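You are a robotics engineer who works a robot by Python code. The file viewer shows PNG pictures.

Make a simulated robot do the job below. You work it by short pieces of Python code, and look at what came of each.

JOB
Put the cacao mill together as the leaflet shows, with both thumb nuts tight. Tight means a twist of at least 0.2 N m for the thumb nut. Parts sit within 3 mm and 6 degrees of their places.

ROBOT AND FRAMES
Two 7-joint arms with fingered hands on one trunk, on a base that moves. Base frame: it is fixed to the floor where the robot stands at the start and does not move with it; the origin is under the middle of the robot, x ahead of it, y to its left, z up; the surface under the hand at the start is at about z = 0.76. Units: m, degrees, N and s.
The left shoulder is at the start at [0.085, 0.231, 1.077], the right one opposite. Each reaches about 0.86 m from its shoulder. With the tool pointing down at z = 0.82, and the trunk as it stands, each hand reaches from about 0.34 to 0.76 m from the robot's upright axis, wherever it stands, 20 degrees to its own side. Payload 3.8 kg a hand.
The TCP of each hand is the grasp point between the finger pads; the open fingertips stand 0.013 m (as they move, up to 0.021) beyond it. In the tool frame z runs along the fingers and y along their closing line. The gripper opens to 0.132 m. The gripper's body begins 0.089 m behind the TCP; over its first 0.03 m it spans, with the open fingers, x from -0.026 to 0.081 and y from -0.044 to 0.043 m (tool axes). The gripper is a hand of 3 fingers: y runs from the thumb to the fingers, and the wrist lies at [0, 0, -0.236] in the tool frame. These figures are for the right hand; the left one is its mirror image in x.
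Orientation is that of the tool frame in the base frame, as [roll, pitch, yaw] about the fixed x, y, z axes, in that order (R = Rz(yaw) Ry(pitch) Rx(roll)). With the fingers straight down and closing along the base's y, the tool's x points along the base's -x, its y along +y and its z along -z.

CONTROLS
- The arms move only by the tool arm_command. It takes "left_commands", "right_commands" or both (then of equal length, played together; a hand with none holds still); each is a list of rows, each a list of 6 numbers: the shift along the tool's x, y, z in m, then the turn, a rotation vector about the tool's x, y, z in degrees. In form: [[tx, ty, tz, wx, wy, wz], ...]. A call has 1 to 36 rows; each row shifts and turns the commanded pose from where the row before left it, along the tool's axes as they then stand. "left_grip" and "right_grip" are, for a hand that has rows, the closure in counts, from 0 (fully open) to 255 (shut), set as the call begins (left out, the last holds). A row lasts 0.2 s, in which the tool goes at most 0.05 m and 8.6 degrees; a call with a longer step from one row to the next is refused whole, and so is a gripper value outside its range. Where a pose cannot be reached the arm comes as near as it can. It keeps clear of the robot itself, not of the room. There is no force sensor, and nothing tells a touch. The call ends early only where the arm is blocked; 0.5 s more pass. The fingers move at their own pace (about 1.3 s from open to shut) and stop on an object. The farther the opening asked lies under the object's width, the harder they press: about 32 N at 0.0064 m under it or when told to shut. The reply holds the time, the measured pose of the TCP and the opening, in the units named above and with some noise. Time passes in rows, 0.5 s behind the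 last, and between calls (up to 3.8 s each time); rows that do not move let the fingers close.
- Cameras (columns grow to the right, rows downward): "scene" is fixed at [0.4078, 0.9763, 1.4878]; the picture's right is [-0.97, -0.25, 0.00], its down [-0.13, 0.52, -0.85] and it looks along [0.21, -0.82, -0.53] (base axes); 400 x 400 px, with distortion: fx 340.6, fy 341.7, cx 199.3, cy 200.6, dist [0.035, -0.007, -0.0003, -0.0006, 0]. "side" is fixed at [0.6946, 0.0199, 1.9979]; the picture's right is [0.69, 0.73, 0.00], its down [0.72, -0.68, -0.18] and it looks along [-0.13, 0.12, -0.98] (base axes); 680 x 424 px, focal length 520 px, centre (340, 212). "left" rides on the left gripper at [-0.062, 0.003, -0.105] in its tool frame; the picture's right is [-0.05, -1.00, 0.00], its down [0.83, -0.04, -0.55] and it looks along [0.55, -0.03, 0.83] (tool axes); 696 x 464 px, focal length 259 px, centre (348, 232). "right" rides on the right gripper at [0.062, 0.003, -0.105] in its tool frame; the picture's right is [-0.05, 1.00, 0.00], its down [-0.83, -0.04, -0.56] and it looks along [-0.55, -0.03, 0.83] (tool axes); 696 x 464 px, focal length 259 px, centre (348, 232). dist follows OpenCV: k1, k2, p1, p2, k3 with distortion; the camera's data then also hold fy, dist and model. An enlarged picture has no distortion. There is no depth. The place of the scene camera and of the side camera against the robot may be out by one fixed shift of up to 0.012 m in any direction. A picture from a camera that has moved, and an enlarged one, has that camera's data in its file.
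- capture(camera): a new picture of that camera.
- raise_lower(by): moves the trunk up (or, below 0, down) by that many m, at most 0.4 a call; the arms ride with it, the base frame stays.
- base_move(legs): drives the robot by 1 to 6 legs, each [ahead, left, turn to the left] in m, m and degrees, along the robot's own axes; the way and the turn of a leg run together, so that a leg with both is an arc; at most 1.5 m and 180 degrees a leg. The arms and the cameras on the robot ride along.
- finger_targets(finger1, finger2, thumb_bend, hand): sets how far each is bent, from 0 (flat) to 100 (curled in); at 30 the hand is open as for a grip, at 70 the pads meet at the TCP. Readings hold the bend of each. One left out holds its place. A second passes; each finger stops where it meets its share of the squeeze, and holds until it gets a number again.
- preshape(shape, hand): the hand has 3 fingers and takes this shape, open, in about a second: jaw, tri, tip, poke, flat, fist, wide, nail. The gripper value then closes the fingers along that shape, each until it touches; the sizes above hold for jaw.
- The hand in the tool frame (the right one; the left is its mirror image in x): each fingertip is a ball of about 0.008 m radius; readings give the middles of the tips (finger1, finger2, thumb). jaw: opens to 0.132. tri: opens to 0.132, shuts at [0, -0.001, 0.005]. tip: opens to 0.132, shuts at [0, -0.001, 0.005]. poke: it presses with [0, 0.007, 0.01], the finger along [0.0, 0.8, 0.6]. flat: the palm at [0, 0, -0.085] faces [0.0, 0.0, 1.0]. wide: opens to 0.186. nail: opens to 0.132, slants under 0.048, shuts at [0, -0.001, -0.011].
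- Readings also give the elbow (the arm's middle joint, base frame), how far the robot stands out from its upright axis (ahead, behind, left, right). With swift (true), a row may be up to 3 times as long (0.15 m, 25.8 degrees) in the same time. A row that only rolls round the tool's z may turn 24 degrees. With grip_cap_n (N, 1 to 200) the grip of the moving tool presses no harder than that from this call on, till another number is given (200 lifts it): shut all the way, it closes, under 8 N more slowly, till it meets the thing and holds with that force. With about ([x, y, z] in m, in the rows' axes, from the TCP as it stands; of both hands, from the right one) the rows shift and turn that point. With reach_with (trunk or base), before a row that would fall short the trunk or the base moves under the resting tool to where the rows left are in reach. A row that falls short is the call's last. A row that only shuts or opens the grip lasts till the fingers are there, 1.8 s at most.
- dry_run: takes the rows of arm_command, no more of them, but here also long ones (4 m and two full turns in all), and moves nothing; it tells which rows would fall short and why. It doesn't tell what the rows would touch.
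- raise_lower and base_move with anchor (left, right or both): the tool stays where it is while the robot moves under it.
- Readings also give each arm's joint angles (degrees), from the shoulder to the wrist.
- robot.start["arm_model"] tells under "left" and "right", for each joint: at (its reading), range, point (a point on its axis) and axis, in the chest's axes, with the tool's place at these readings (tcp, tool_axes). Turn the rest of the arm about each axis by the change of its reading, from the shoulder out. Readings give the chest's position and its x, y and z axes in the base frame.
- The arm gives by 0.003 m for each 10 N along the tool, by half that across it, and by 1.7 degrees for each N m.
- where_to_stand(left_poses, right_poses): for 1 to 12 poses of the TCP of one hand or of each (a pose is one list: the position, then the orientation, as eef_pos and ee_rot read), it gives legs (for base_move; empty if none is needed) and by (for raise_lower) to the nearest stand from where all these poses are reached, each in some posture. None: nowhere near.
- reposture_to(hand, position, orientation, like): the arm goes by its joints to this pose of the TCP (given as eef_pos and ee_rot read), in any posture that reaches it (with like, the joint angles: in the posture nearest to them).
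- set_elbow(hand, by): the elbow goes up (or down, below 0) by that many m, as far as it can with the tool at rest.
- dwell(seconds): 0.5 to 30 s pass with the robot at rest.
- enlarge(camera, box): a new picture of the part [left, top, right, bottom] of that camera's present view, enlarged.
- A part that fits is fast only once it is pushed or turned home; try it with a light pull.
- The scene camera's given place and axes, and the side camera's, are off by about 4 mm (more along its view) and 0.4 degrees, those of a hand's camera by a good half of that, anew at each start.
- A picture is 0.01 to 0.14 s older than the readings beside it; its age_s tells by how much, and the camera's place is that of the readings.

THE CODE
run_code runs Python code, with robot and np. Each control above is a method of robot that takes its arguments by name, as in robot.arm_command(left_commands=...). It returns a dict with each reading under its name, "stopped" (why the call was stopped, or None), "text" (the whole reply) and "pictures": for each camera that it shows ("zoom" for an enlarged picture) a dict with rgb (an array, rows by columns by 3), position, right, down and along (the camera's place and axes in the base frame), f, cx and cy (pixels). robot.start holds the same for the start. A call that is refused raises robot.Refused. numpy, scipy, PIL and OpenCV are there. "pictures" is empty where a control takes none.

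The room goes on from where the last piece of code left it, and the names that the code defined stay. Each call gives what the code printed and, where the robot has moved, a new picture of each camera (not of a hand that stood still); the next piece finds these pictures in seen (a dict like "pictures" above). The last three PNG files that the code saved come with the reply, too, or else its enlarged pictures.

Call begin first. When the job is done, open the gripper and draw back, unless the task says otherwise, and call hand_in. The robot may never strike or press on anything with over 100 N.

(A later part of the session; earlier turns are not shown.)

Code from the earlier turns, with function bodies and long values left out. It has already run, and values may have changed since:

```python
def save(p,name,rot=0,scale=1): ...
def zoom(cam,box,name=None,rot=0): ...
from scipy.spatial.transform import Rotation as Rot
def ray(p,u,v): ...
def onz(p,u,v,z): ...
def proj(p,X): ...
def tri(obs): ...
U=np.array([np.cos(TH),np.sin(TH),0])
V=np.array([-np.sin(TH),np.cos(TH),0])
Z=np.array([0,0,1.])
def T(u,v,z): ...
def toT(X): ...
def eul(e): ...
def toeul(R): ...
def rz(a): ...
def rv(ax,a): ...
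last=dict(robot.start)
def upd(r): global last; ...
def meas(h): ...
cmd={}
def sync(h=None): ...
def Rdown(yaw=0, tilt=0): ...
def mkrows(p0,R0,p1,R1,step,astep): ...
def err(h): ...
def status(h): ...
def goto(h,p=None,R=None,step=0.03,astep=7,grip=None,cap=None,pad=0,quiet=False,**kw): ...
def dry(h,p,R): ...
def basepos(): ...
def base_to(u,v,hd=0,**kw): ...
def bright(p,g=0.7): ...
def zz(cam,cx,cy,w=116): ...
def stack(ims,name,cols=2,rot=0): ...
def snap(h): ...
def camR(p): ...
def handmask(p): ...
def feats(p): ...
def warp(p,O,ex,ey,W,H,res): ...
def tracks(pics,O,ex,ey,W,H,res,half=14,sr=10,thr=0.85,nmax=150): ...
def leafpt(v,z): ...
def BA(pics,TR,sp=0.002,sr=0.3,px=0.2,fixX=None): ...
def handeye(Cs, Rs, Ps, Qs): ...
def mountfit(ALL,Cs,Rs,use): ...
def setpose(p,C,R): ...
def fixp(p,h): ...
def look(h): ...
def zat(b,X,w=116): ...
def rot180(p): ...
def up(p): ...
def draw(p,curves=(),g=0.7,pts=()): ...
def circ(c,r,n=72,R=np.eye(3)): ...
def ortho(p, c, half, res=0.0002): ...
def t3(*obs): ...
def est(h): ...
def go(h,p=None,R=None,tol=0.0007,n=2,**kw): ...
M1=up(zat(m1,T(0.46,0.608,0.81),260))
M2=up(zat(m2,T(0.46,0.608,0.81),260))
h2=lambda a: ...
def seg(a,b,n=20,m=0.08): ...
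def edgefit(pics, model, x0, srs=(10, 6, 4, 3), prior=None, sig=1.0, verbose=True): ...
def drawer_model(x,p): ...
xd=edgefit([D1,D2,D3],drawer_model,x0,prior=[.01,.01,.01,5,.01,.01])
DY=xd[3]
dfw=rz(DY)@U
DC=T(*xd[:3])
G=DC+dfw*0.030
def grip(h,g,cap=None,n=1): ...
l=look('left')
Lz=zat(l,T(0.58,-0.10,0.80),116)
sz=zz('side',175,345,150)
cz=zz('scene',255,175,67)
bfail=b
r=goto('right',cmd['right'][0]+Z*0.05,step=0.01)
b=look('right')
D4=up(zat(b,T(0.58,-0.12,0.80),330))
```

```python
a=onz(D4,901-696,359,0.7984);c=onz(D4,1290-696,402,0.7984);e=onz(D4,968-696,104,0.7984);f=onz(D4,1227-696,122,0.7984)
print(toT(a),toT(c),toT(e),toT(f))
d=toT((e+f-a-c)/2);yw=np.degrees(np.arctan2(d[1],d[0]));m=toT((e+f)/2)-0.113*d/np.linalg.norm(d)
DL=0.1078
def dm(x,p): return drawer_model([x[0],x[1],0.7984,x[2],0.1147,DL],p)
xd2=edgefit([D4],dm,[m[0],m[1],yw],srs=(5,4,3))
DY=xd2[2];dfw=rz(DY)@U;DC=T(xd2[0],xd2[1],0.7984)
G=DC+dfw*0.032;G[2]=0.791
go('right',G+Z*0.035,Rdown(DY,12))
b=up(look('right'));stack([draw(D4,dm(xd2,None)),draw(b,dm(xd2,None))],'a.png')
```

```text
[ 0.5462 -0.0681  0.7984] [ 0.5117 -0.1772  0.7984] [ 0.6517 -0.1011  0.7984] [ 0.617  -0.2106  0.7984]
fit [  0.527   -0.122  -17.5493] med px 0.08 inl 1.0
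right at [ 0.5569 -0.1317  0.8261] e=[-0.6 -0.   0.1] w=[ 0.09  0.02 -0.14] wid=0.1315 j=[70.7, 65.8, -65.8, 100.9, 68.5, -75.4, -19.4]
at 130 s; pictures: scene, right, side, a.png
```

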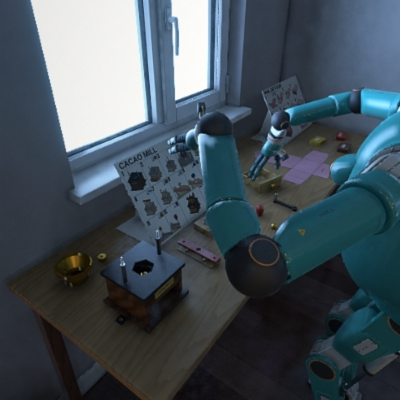

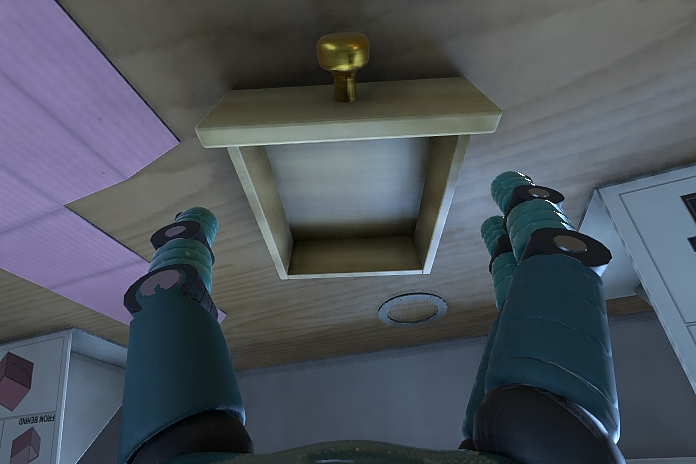

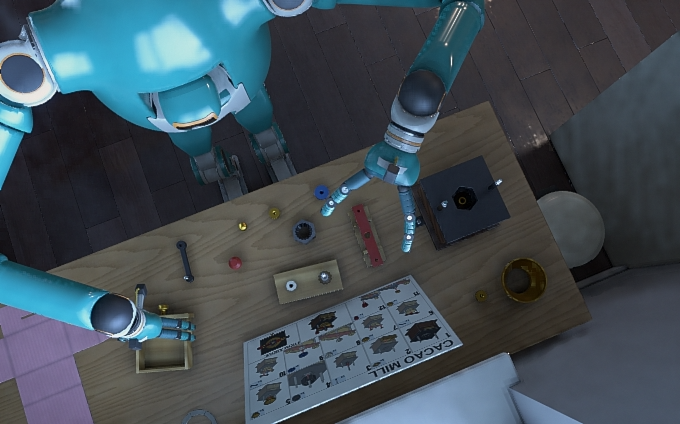

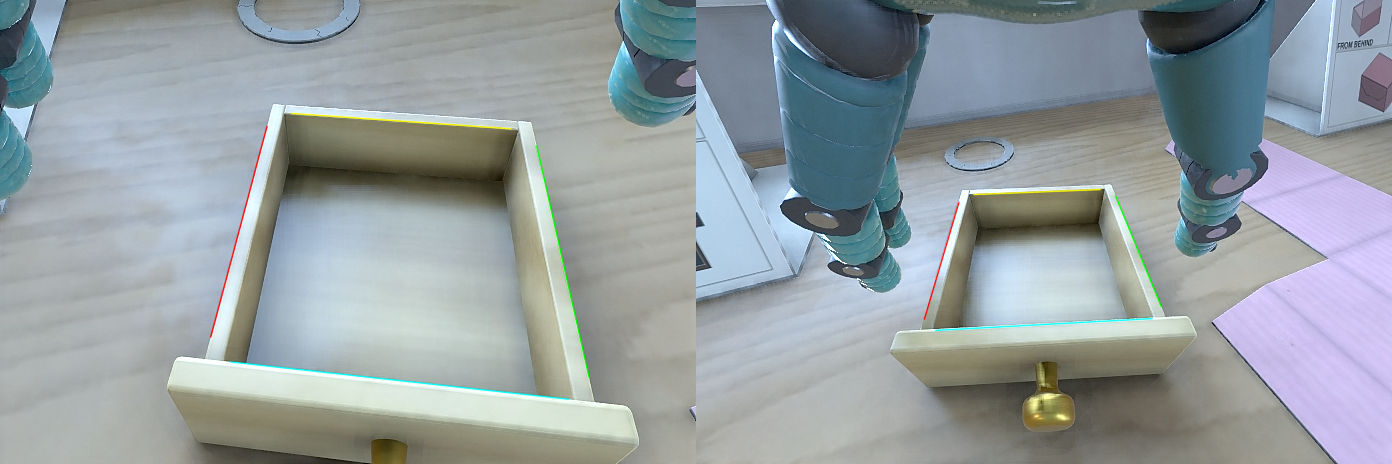

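```python
def creep(h,p,R=None,step=0.004,lim=0.0022,wl=0.7,sub=None,verbose=True):
    # move in steps; stop when the measured pose lags the command (contact)
    p0,R0=cmd[h];p=np.asarray(p,float);R=R0 if R is None else R
    P,Q=est(h);e0=P-p0;w0=Rot.from_matrix(Q@R0.T).as_rotvec(degrees=True)
    n=max(1,int(np.ceil(np.linalg.norm(p-p0)/step-1e-6)));w=Rot.from_matrix(R@R0.T).as_rotvec()
    for i in range(1,n+1):
        r=goto(h,p0+(p-p0)*i/n,Rot.from_rotvec(w*i/n).as_matrix()@R0,quiet=True,step=sub or step)
        P,Q=est(h);e=P-cmd[h][0]-e0;ww=Rot.from_matrix(Q@cmd[h][1].T).as_rotvec(degrees=True)-w0
        if verbose: print(f"  {toT(P)} lag={np.round(toT(e)*1e3,1)} w={np.round(toT(ww),2)} wid={last[h+'_width']}")
        if r['stopped'] or np.linalg.norm(e)>lim or np.linalg.norm(ww)>wl:
            print('CONTACT?');return False
    return True
ok=creep('right',G,step=0.007)
b=up(look('right'));save(draw(b,dm(xd2,None)),'a.png')
```

```text
[ 0.5569 -0.1315  0.8202] lag=[-0.1  0.2  1.1] w=[-0.04  0.08 -0.02] wid=0.1315
  [ 0.5572 -0.1326  0.8122] lag=[ 0.3 -0.9  0.1] w=[-0.04  0.06 -0.01] wid=0.1315
  [ 0.5572 -0.1325  0.8068] lag=[ 0.3 -0.9  1.7] w=[-0.03  0.01 -0.02] wid=0.1315
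  [ 0.5578 -0.1315  0.7997] lag=[0.9 0.2 1.6] w=[ 0.01 -0.04  0.01] wid=0.1315
  [ 0.5553 -0.1322  0.7907] lag=[-1.6 -0.6 -0.4] w=[-0.02  0.04  0.02] wid=0.1315
at 133 s; pictures: scene, right, side, a.png
```

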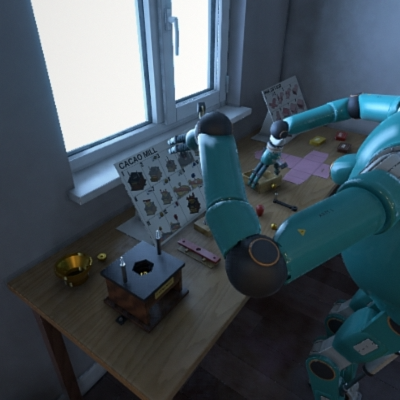

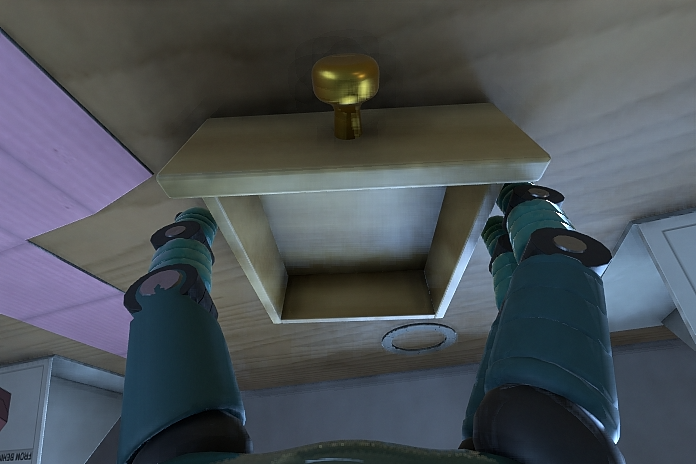

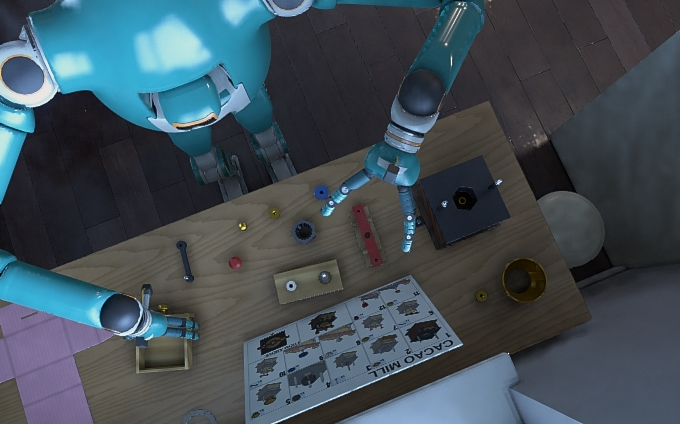

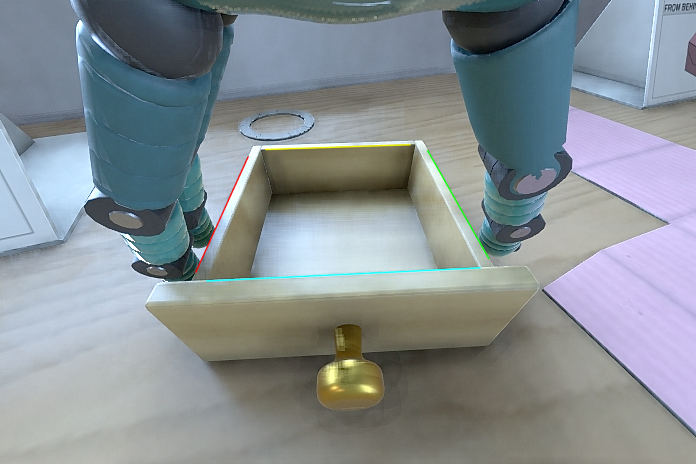

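```python
r=grip('right',255,18)
b0=up(look('right'))
goto('right',cmd['right'][0]+Z*0.03,step=0.008)
b=up(look('right'))
def dm6(x,p):
    R=rz(x[3])@rv(V,x[4])@rv(U,x[5]);f=R@U;l=R@V;z=R@Z;c=T(*x[:3]);w=0.1147;L=DL
    return [seg(c+l*w/2+f*0.02,c+l*w/2+f*L),seg(c-l*w/2+f*0.02,c-l*w/2+f*L),seg(c+l*w/2+f*L,c-l*w/2+f*L),seg(c+l*w/2+z*0.006,c-l*w/2+z*0.006)]
x1=edgefit([b0],dm6,[xd2[0],xd2[1],0.7984,DY,0,0],srs=(4,3,2))
x2=edgefit([b],dm6,x1+[0,0,0.03,0,0,0],srs=(4,3,2))
stack([draw(b0,dm6(x1,0)),draw(b,dm6(x2,0))],'a.png')
```

```text
grip 255 w 0.1098 [38.0, 38.0, 36.0] [[0.0123, 0.0624, 0.0063], [-0.0118, 0.0618, 0.0047], [0.0001, -0.0644, 0.0043]] None
right T=[ 0.5565 -0.132   0.822 ] err_mm=[-1.  -0.4  1. ] werr=[ 0.1 -0.  -0.1] w=0.109 j=[70.8, 65.7, -66.9, 100.7, 68.4, -74.5, -19.2]
fit [  0.5263  -0.1241   0.7989 -17.5065   0.1431  -0.025 ] med px 0.06 inl 0.99
fit [  0.5273  -0.1237   0.8292 -17.5299   0.4225  -0.0742] med px 0.06 inl 0.99
at 136 s; pictures: scene, right, side, a.png
```

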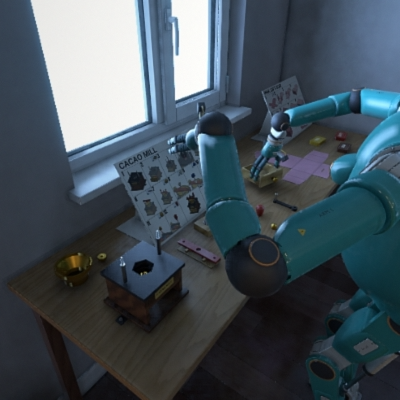

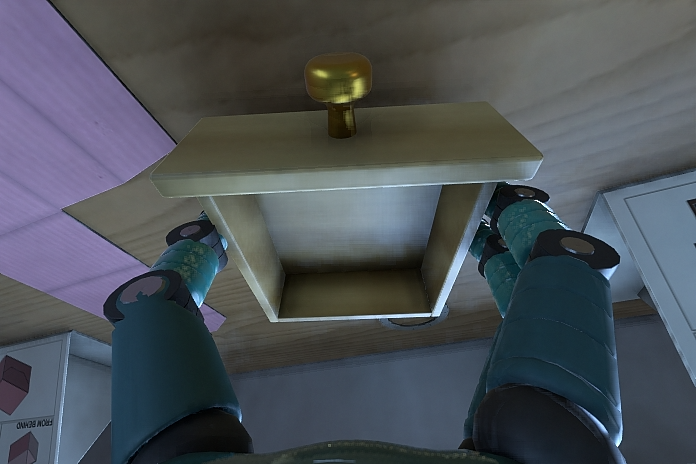

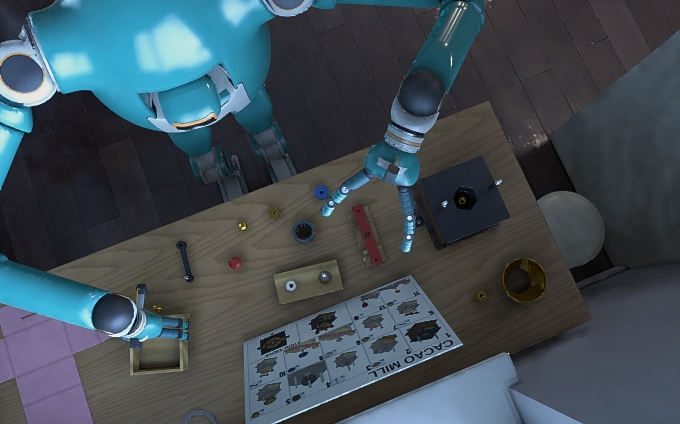

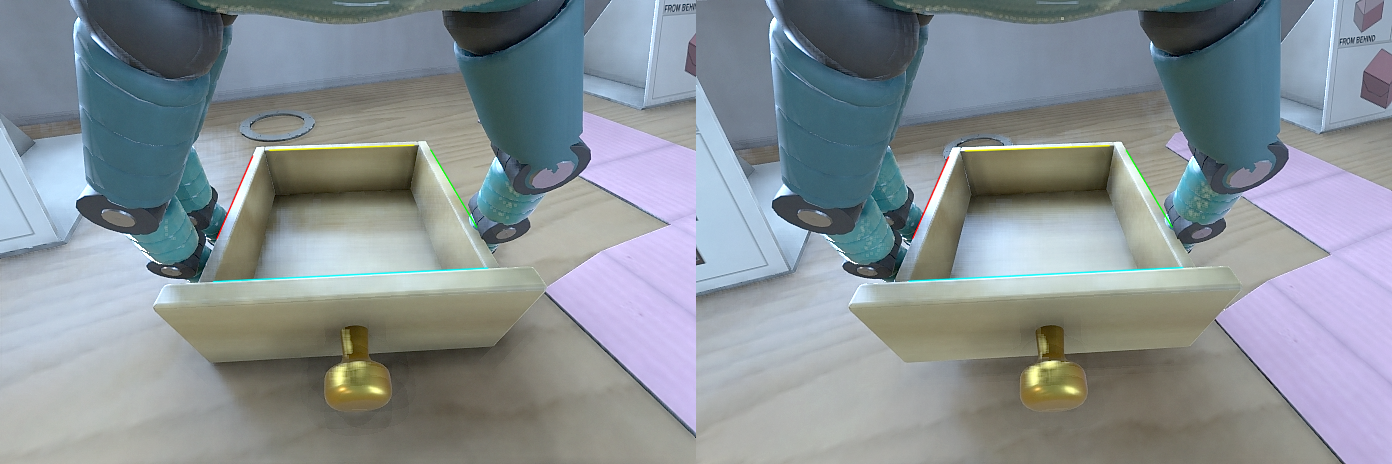

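```python
def inhand(b,c,R): P,Q=b['tcp'];return Q.T@(c-P),Q.T@R
def tcp_for(ih,c,R): t,M=ih;Q=R@M.T;return c-Q@t,Q
Rof=lambda x:rz(x[3])@rv(V,x[4])@rv(U,x[5])
IH=inhand(b,T(*x2[:3]),Rof(x2))
goto('right',cmd['right'][0]+Z*0.20,step=0.03)
goto('right',T(0.51,0.02,1.03),Rdown(0,12),step=0.03)
base_to(-0.10,0.62)
MY=-0.35
P,Q=tcp_for(IH,T(0.330,0.6097,0.90),rz(MY));print(toT(P),dry('right',P,Q))
go('right',P+Z*0.10,Q)
go('right',P,Q)
```

```text
right T=[ 0.5568 -0.1332  1.0226] err_mm=[-0.8 -1.6  1.6] werr=[ 0.1  0.1 -0.1] w=0.109 j=[88.3, 73.0, -57.7, 103.0, 86.3, -94.0, -22.7]
right T=[0.5092 0.0212 1.0307] err_mm=[-0.8  1.2  0.7] werr=[-0.2  0.1 -0.2] w=0.1089 j=[95.8, 57.1, -58.9, 111.4, 87.2, -97.5, -15.5]
base [-0.108  0.631  0.4  ] None
[0.3603 0.6106 0.8925] every row is in reach
right fingertips at the last pose, as now bent (base frame): [[0.57, 0.501, 0.884], [0.591, 0.492, 0.891], [0.534, 0.38, 0.888]]
right at [0.3605 0.6109 0.9923] e=[ 0.1  0.3 -0.3] w=[ 0.02  0.09 -0.17] wid=0.1085 j=[98.1, 39.4, -64.1, 103.5, 80.2, -96.5, -5.6]
right at [0.3594 0.6112 0.8915] e=[-0.9  0.6 -1. ] w=[0.03 0.13 0.39] wid=0.1085 j=[89.6, 37.3, -71.3, 103.4, 70.1, -88.4, -5.1]
at 148 s; pictures: scene, right, left, side
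```

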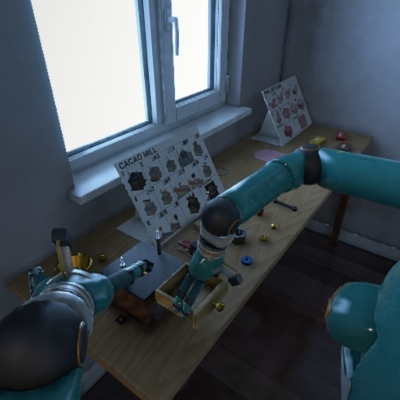

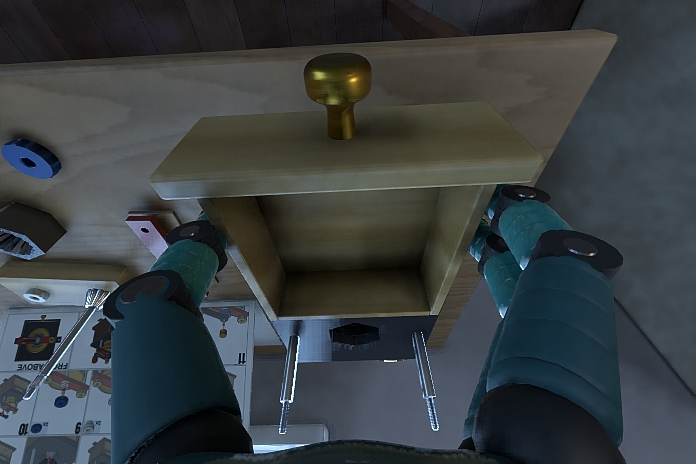

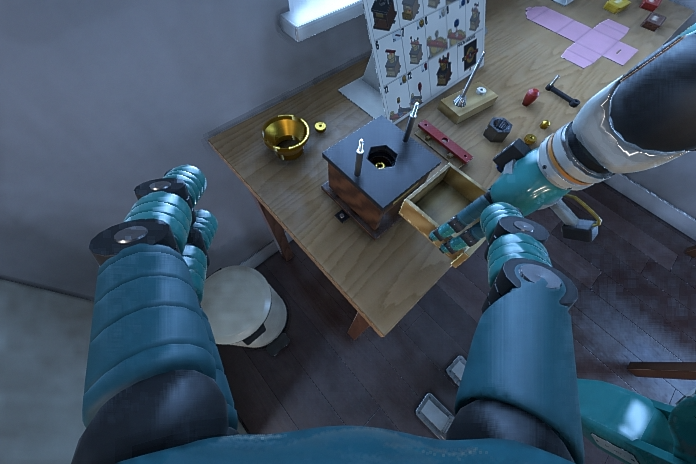

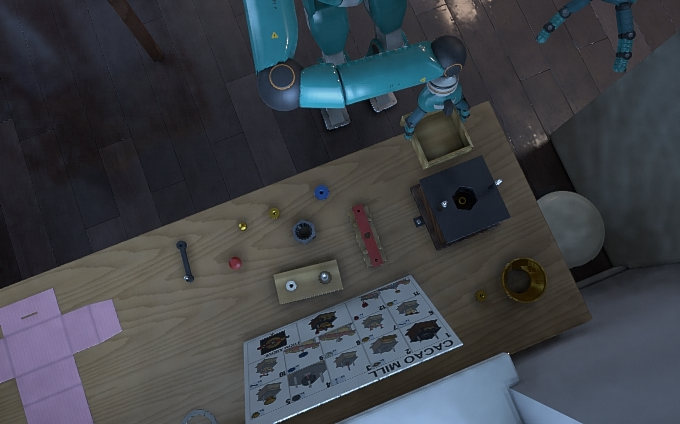

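```python
P,Q=tcp_for(IH,T(0.336,0.6097,0.8135),rz(MY))
go('right',P,Q,step=0.02)
def front_model(x,p):
    R=rz(x[3]);f=R@U;l=R@V;c=T(*x[:3])  # c: middle of the opening's top edge
    lab=[c+l*a+Z*z-f*0.0008 for a,z in[(.0351,.0365),(-.0351,.0365),(-.0351,.0144),(.0351,.0144)]]
    pl=[c+l*a+Z*z-f*0.007 for a,z in[(.077,.0449),(-.077,.0449),(-.077,.0565),(.077,.0565)]]
    return [seg(lab[i],lab[(i+1)%4],14) for i in range(4)]+[seg(c+l*.058,c-l*.058),seg(pl[0],pl[1]),seg(pl[1],pl[2],6,.2),seg(pl[3],pl[0],6,.2)]
xm=edgefit([M1,M2],front_model,[0.4685,0.6093,0.8144,MY],srs=(4,3,2))
def drawer_check():
    b=look('right');P,Q=b['tcp'];c=P+Q@IH[0];R=Q@IH[1]
    z=up(zat(b,T(0.468,0.6093,0.825),230));b=up(b)
    xx=edgefit([b],dm6,list(toT(c))+[MY,0,0],srs=(4,3,2))
    xf=edgefit([z],front_model,xm,srs=(5,3,2),prior=[.001,.002,.002,.1])
    stack([draw(b,dm6(xx,0)),draw(z,front_model(xf,0)+dm6(xx,0),g=.5)],'a.png')
    rear=T(*xx[:3])+Rof(xx)@U*0.113
    print('rear-top minus opening-top (mm)',(toT(rear)-xf[:3])*1e3,'yaw',xx[3]-xf[3]);return b,xx,xf
b,xx,xf=drawer_check()
```

```text
right at [0.3675 0.6101 0.8054] e=[ 1.2 -0.5 -0.6] w=[-0.19 -0.42 -0.14] wid=0.1085 j=[82.6, 33.6, -76.5, 97.4, 61.0, -81.5, -6.1]
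fit [ 0.4685  0.6093  0.8146 -0.4014] med px 0.15 inl 0.9
fit [ 0.3391  0.6094  0.8113 -0.835  -1.396  -0.4496] med px 0.15 inl 0.94
fit [ 0.4682  0.6089  0.8144 -0.4075] med px 0.12 inl 0.8
rear-top minus opening-top (mm) [-16.0955  -1.1361  -0.3362] yaw -0.42751636791663905
at 151 s; pictures: scene, right, side, a.png
```

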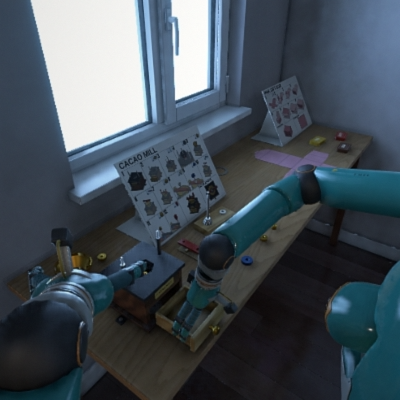

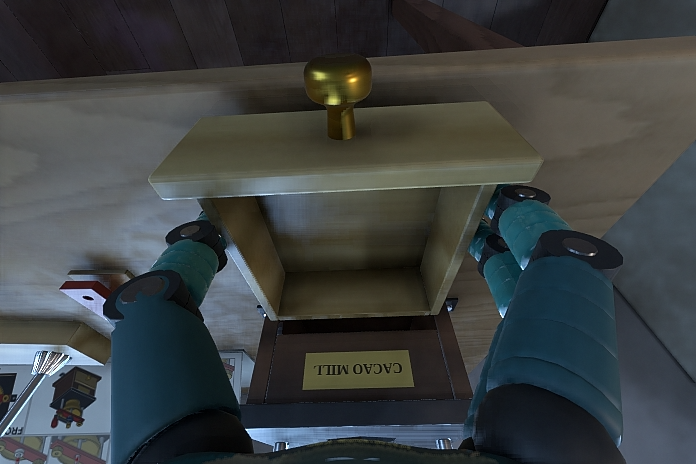

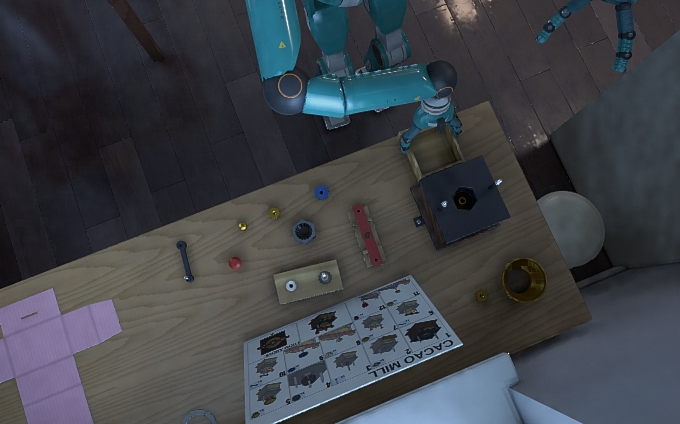

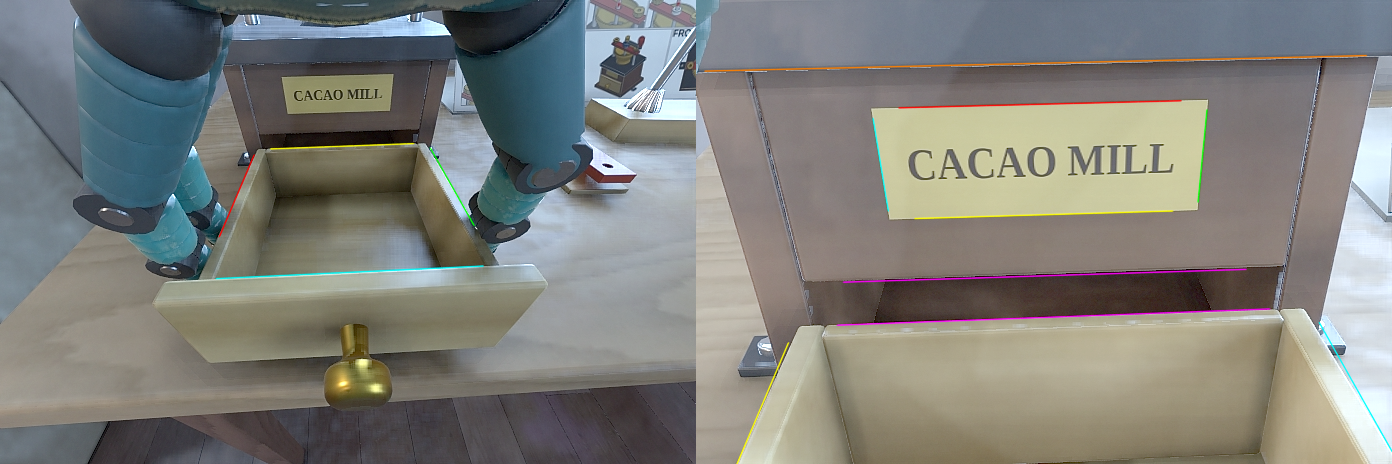

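```python
def dm7(x,p):
    R=Rof(x);f=R@U;l=R@V;z=R@Z;c=T(*x[:3]);w=0.1147;L=DL
    if p['f']>400: return [seg(c+l*w/2+f*0.08,c+l*w/2+f*0.112,10),seg(c-l*w/2+f*0.08,c-l*w/2+f*0.112,10),seg(c+l*w/2+f*0.1128,c-l*w/2+f*0.1128)]
    return [seg(c+l*w/2+f*0.02,c+l*w/2+f*L),seg(c-l*w/2+f*0.02,c-l*w/2+f*L),seg(c+l*w/2+z*0.006,c-l*w/2+z*0.006)]
def ypr(R):
    B=np.stack([U,V,Z],1);return Rot.from_matrix(B.T@R@B).as_euler('ZYX',degrees=True)
def drawer_check():
    b=look('right');P,Q=b['tcp'];c=P+Q@IH[0];R=Q@IH[1]
    z=up(zat(b,T(0.468,0.6093,0.822),250));b=up(b)
    x0=list(toT(c))+list(ypr(R));print('pred',np.array(x0))
    xx=edgefit([b,z],dm7,x0,srs=(3,2,2),prior=[.001,.001,.001,.5,.3,.3])
    xf=edgefit([z],front_model,xm,srs=(5,3,2),prior=[.001,.002,.002,.1])
    stack([draw(b,dm7(xx,b)),draw(z,front_model(xf,0)+dm7(xx,z),g=.5)],'a.png')
    rear=T(*xx[:3])+Rof(xx)@U*0.113
    print('rear-top minus opening-top (mm)',(toT(rear)-xf[:3])*1e3,'yaw',xx[3]-xf[3]);return b,xx,xf
b,xx,xf=drawer_check()
```

```text
pred [ 0.3371  0.6093  0.8127 -0.4869 -0.417  -0.1905]
fit [ 0.3376  0.6089  0.8131 -0.4799  0.4367 -0.1261] med px 0.08 inl 0.98
fit [ 0.4681  0.6089  0.8144 -0.4029] med px 0.07 inl 0.85
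rear-top minus opening-top (mm) [-17.5536  -1.0201  -2.1653] yaw -0.07700816896902596
at 151 s; pictures: a.png
```

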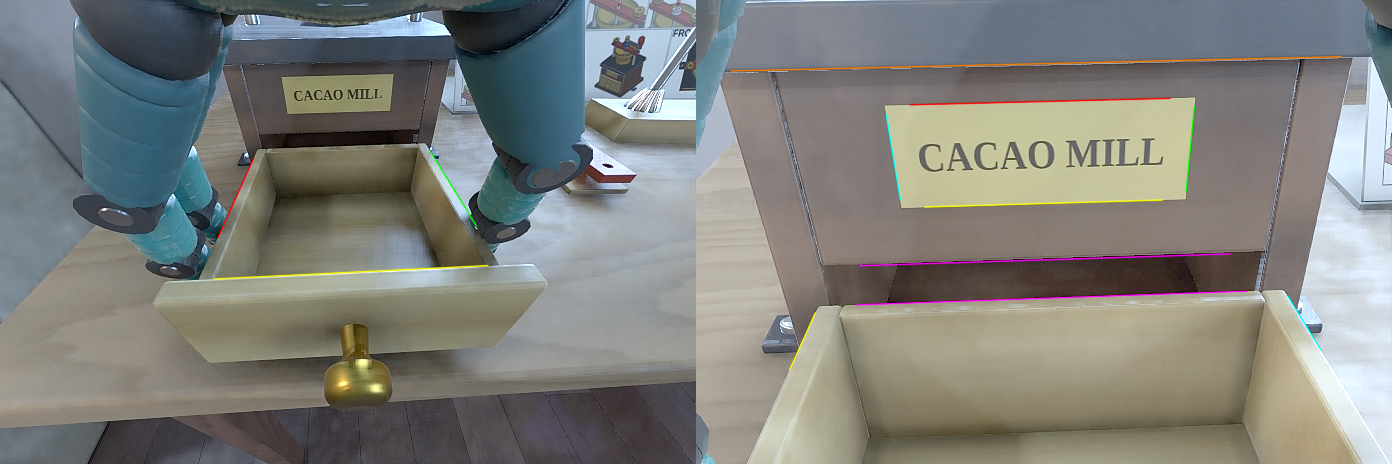

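```python
mf=rz(-0.4)@U
goto('right',cmd['right'][0]+V*0.0011+mf*0.014,step=0.007,pad=1)
IH=inhand(b,T(*xx[:3]),Rof(xx))
b,xx,xf=drawer_check()
```

```text
right T=[0.3828 0.6111 0.8045] err_mm=[ 2.4 -0.5 -1.5] werr=[-0.1 -0.4 -0.2] w=0.1085 j=[83.0, 32.8, -76.1, 93.8, 61.6, -80.6, -8.7]
pred [ 0.3527  0.6101  0.8126 -0.5263  0.4298 -0.0494]
fit [ 0.3527  0.6101  0.8126 -0.5351  0.4407 -0.0432] med px 0.06 inl 1.0
fit [ 0.4682  0.6091  0.8142 -0.4097] med px 0.05 inl 0.87
rear-top minus opening-top (mm) [-2.534  -0.0229 -2.4915] yaw -0.12537515595466275
at 152 s; pictures: scene, right, side, a.png
```

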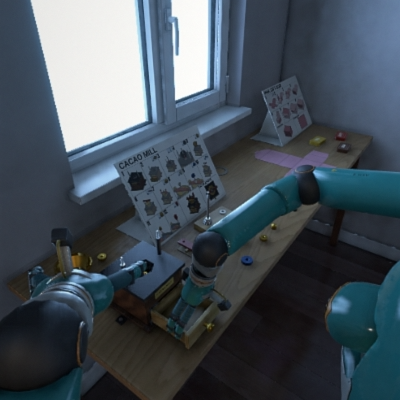

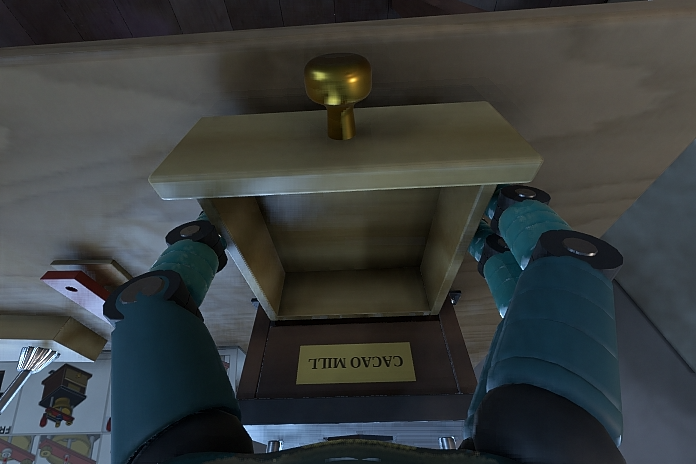

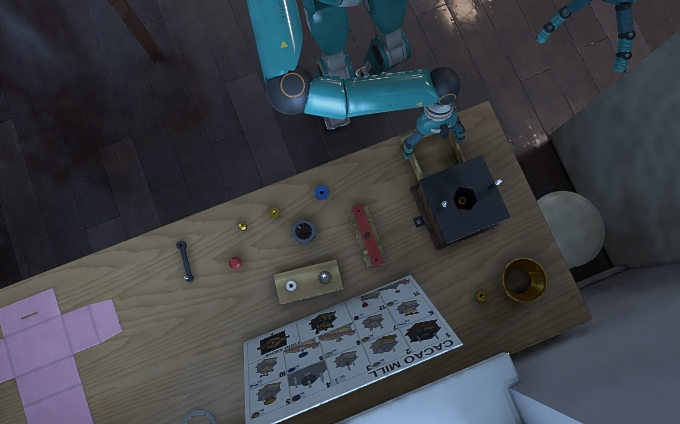

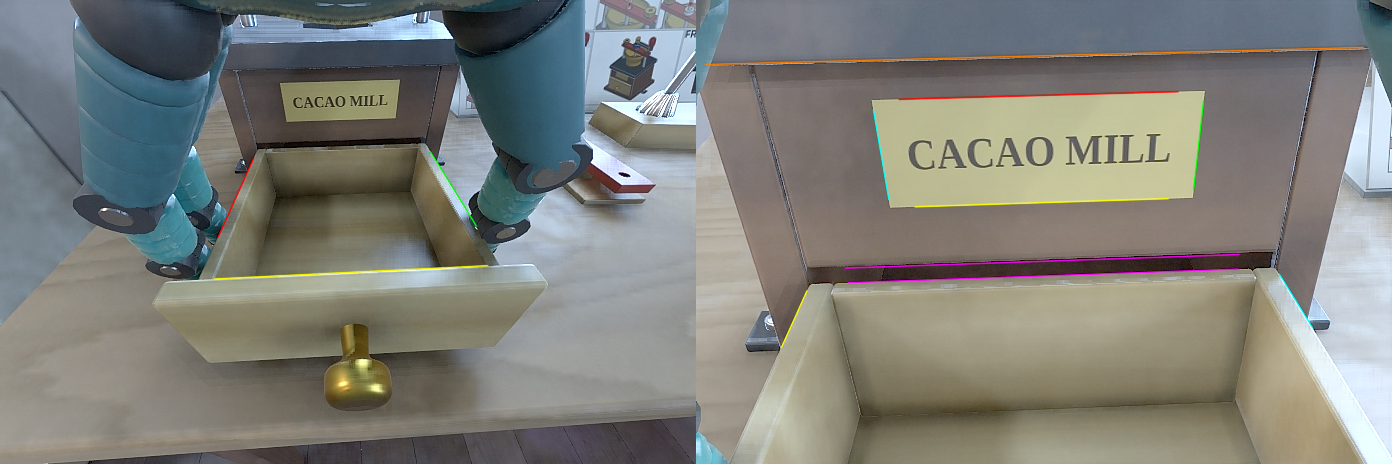

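```python
ok=creep('right',cmd['right'][0]+mf*0.055,step=0.007,lim=0.003)
b=up(look('right'));save(draw(b),'a.png')
```

```text
[0.3897 0.6107 0.8053] lag=[ 0.2 -0.5  0.3] w=[-0.03  0.05 -0.02] wid=0.1085
  [0.3965 0.6107 0.8049] lag=[ 0.  -0.5 -0. ] w=[-0.15  0.07  0.03] wid=0.1084
  [0.4031 0.6104 0.8048] lag=[-0.2 -0.7 -0.1] w=[-0.04  0.01 -0.05] wid=0.1084
  [0.4087 0.6106 0.8055] lag=[-1.5 -0.4  0.6] w=[-0.06 -0.01  0.04] wid=0.1084
  [0.4173 0.6099 0.8048] lag=[ 0.2 -1.1 -0.1] w=[-0.07  0.03 -0.01] wid=0.1084
  [0.4222 0.6099 0.8052] lag=[-1.7 -1.1  0.3] w=[-0.1   0.05  0.02] wid=0.1084
  [0.4304 0.61   0.8055] lag=[-0.4 -0.9  0.6] w=[-0.07  0.06 -0.  ] wid=0.1082
  [0.4365 0.6098 0.8051] lag=[-1.2 -1.1  0.2] w=[-0.07 -0.02  0.06] wid=0.1082
at 156 s; pictures: scene, right, side, a.png
```

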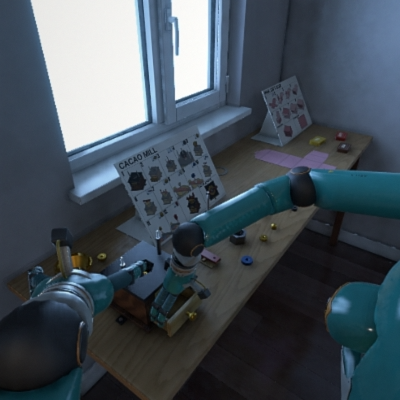

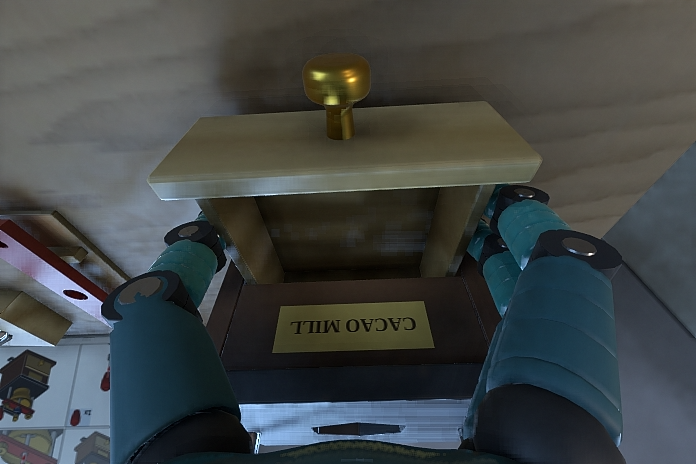

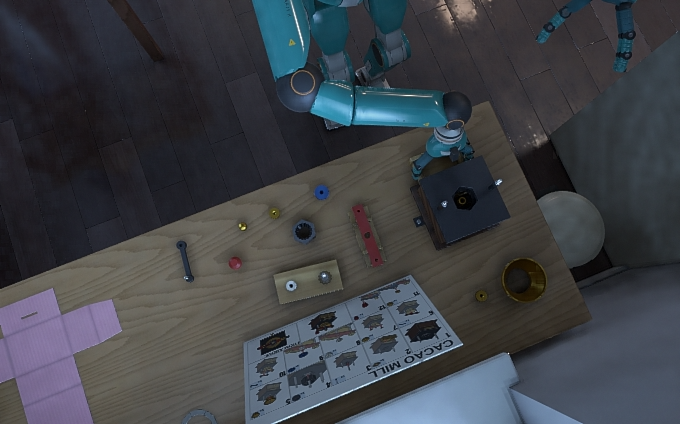

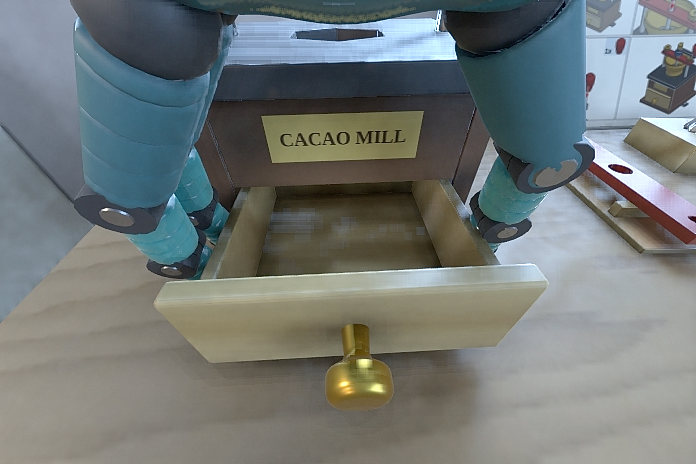

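```python
goto('right',cmd['right'][0]-Z*0.001,quiet=True)
grip('right',0,n=2)
goto('right',cmd['right'][0]+Z*0.05-mf*0.004,step=0.01)
go('right',T(0.35,0.6097,0.86),Rdown(0,30))
b=up(look('right'));l=look('left')
K1=zat(rot180(b),T(0.39,0.6097,0.7925),200);K1=up(K1);K2=zat(l,T(0.39,0.6097,0.7925),116)
stack([draw(K1,pts=[T(0.372,0.6103,0.7925)]),draw(K2,pts=[T(0.372,0.6103,0.7925)])],'a.png')
```

```text
grip 0 w 0.1322 [30.0, 30.0, 30.0] [[0.0127, 0.0742, 0.0049], [-0.0119, 0.0744, 0.0055], [0.0, -0.0759, 0.0035]] None
right T=[0.4329 0.6117 0.8543] err_mm=[ 1.6  0.5 -0.7] werr=[-0.2 -0.4 -0.3] w=0.1322 j=[88.6, 32.1, -72.9, 84.4, 68.0, -81.7, -17.4]
right at [0.3504 0.6102 0.8604] e=[0.4 0.5 0.4] w=[-0.14  0.4  -0.17] wid=0.1322 j=[86.2, 36.6, -80.1, 115.8, 45.8, -88.9, 10.1]
at 162 s; pictures: scene, right, side, a.png
```

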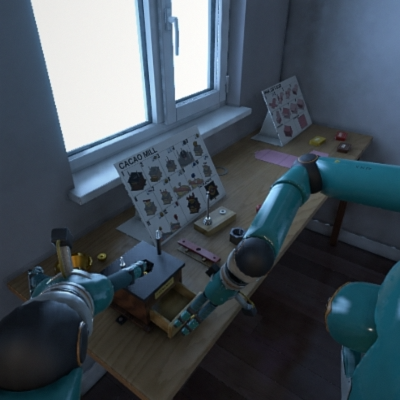

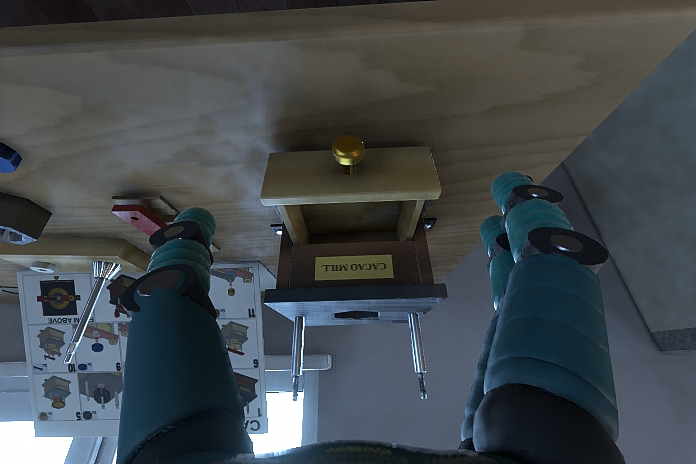

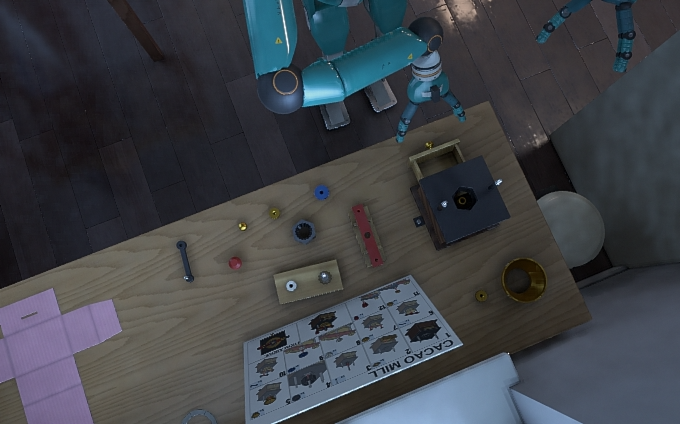

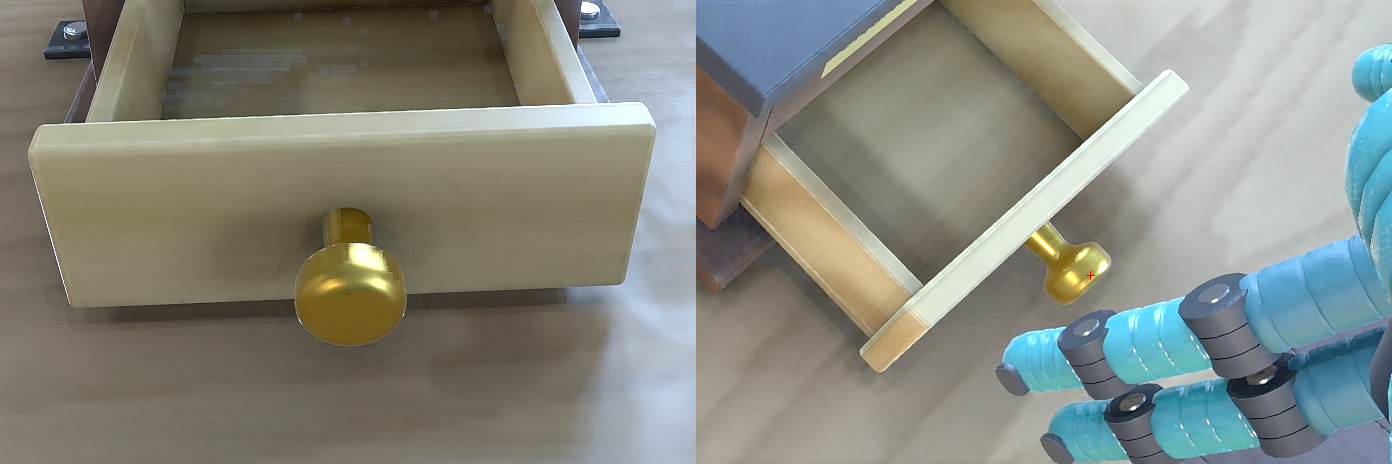

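```python
grip('right',255,6)
Q=Rdown(0,25);tip=np.array(last['right_fingertips'][1])
go('right',T(0.345,0.6097,0.83)-Q@tip,Q)
go('right',T(0.352,0.6100,0.7905)-Q@tip,Q,step=0.01)
ok=creep('right',T(0.412,0.6096,0.7925)-Q@tip,step=0.01,lim=0.003)
l=look('left');K2=zat(l,T(0.44,0.6097,0.7925),116);b=up(look('right'))
stack([draw(b),draw(K2)],'a.png')
```

```text
grip 255 w 0.0 [71.0, 71.0, 70.0] [[0.0122, 0.0043, 0.0046], [-0.0127, 0.0046, 0.0048], [0.0001, -0.0087, 0.004]] None
right at [0.3323 0.6059 0.8284] e=[ 0.8  0.8 -0.5] w=[-0.15 -0.41 -0.21] wid=0.0 j=[83.1, 36.1, -81.1, 115.2, 46.4, -87.3, 9.9]
right at [0.3364 0.606  0.7896] e=[-2.   0.6  0.1] w=[-0.44  0.06 -0.17] wid=0.0 j=[79.9, 34.2, -83.5, 110.3, 42.6, -83.8, 8.7]
  [0.3465 0.606  0.7887] lag=[ 1.4  0.  -1.2] w=[ 0.06 -0.   -0.01] wid=0.0
  [0.3549 0.6059 0.7897] lag=[ 1.3  0.  -0.5] w=[-0.01 -0.07 -0.01] wid=0.0
  [0.3627 0.6052 0.7904] lag=[ 0.6 -0.6 -0.1] w=[ 0.04 -0.03  0.04] wid=0.0
  [0.3719 0.605  0.7907] lag=[ 1.1 -0.8 -0. ] w=[ 0.05 -0.09  0.06] wid=0.0
  [0.3802 0.6037 0.7903] lag=[ 0.9 -2.1 -0.7] w=[-0.   -0.08 -0.  ] wid=0.0
  [0.3898 0.6057 0.79  ] lag=[ 2.  -0.  -1.3] w=[ 0.03 -0.09  0.01] wid=0.0
  [0.3973 0.6057 0.7906] lag=[ 0.9  0.  -1. ] w=[ 0.   -0.12  0.05] wid=0.0
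at 176 s; pictures: scene, right, side, a.png
```

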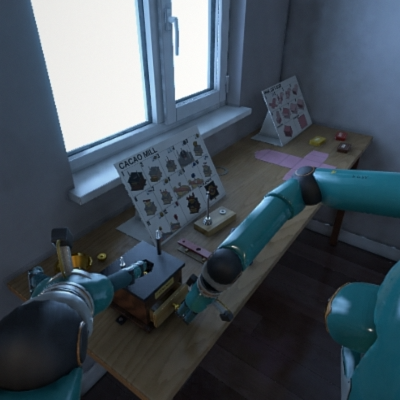

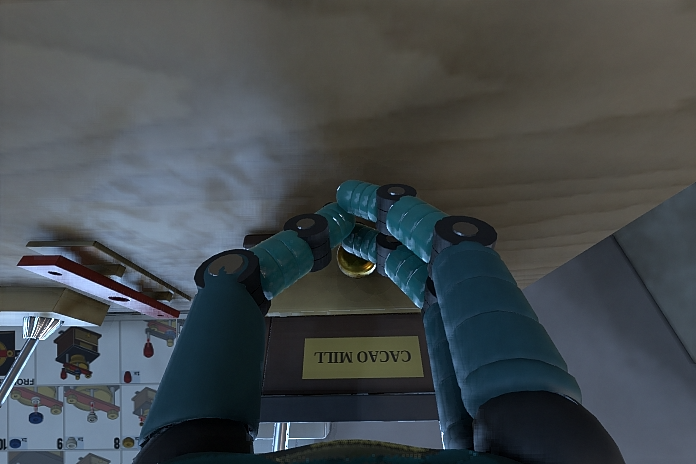

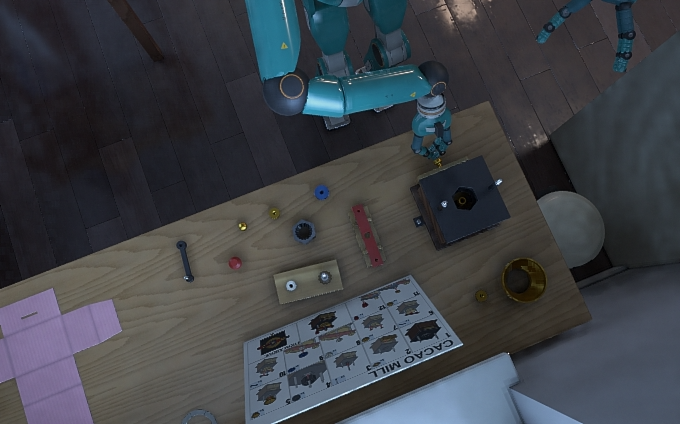

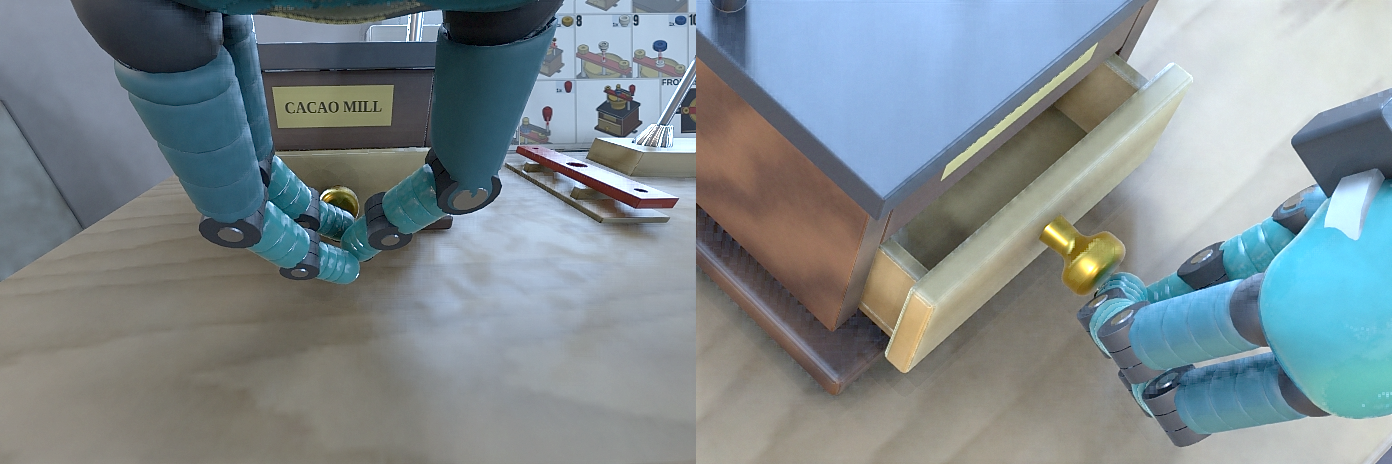

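```python
ims=[]
for d in [0.009,0.004,0.003,0.003]:
    ok=creep('right',cmd['right'][0]+mf*d,step=0.005,lim=0.003)
    l=look('left');ims.append(draw(zat(l,T(0.45,0.63,0.7925),116)));print(err('right')[0]@U,last['right_fingertips'])
stack(ims,'a.png')
```

```text
[0.4026 0.6044 0.7911] lag=[ 0.8 -1.3  0.5] w=[ 0.02  0.08 -0.04] wid=0.0
  [0.4072 0.6058 0.7913] lag=[0.9 0.2 0.7] w=[0.03 0.07 0.02] wid=0.0
0.00041821698529263113 [[0.0116, 0.0025, 0.0046], [-0.0118, 0.0017, 0.0039], [-0.0005, -0.0067, 0.0028]]
  [0.4105 0.6048 0.7902] lag=[-0.8 -1.  -1.1] w=[ 0.01 -0.04 -0.04] wid=0.0
-0.0010317845324498175 [[0.0116, 0.0025, 0.0046], [-0.0118, 0.0017, 0.0039], [-0.0005, -0.0067, 0.0028]]
  [0.4125 0.6051 0.7914] lag=[-1.   0.3  1.1] w=[-0.04  0.01 -0.01] wid=0.0
-0.0014980331915837922 [[0.0116, 0.0025, 0.0046], [-0.0118, 0.0017, 0.0039], [-0.0005, -0.0067, 0.0028]]
  [0.4148 0.6061 0.7908] lag=[-0.7  1.  -0.5] w=[0.03 0.17 0.14] wid=0.0
-0.001828394513518052 [[0.0116, 0.0025, 0.0046], [-0.0118, 0.0017, 0.0039], [-0.0005, -0.0067, 0.0028]]
at 179 s; pictures: scene, right, side, a.png
```

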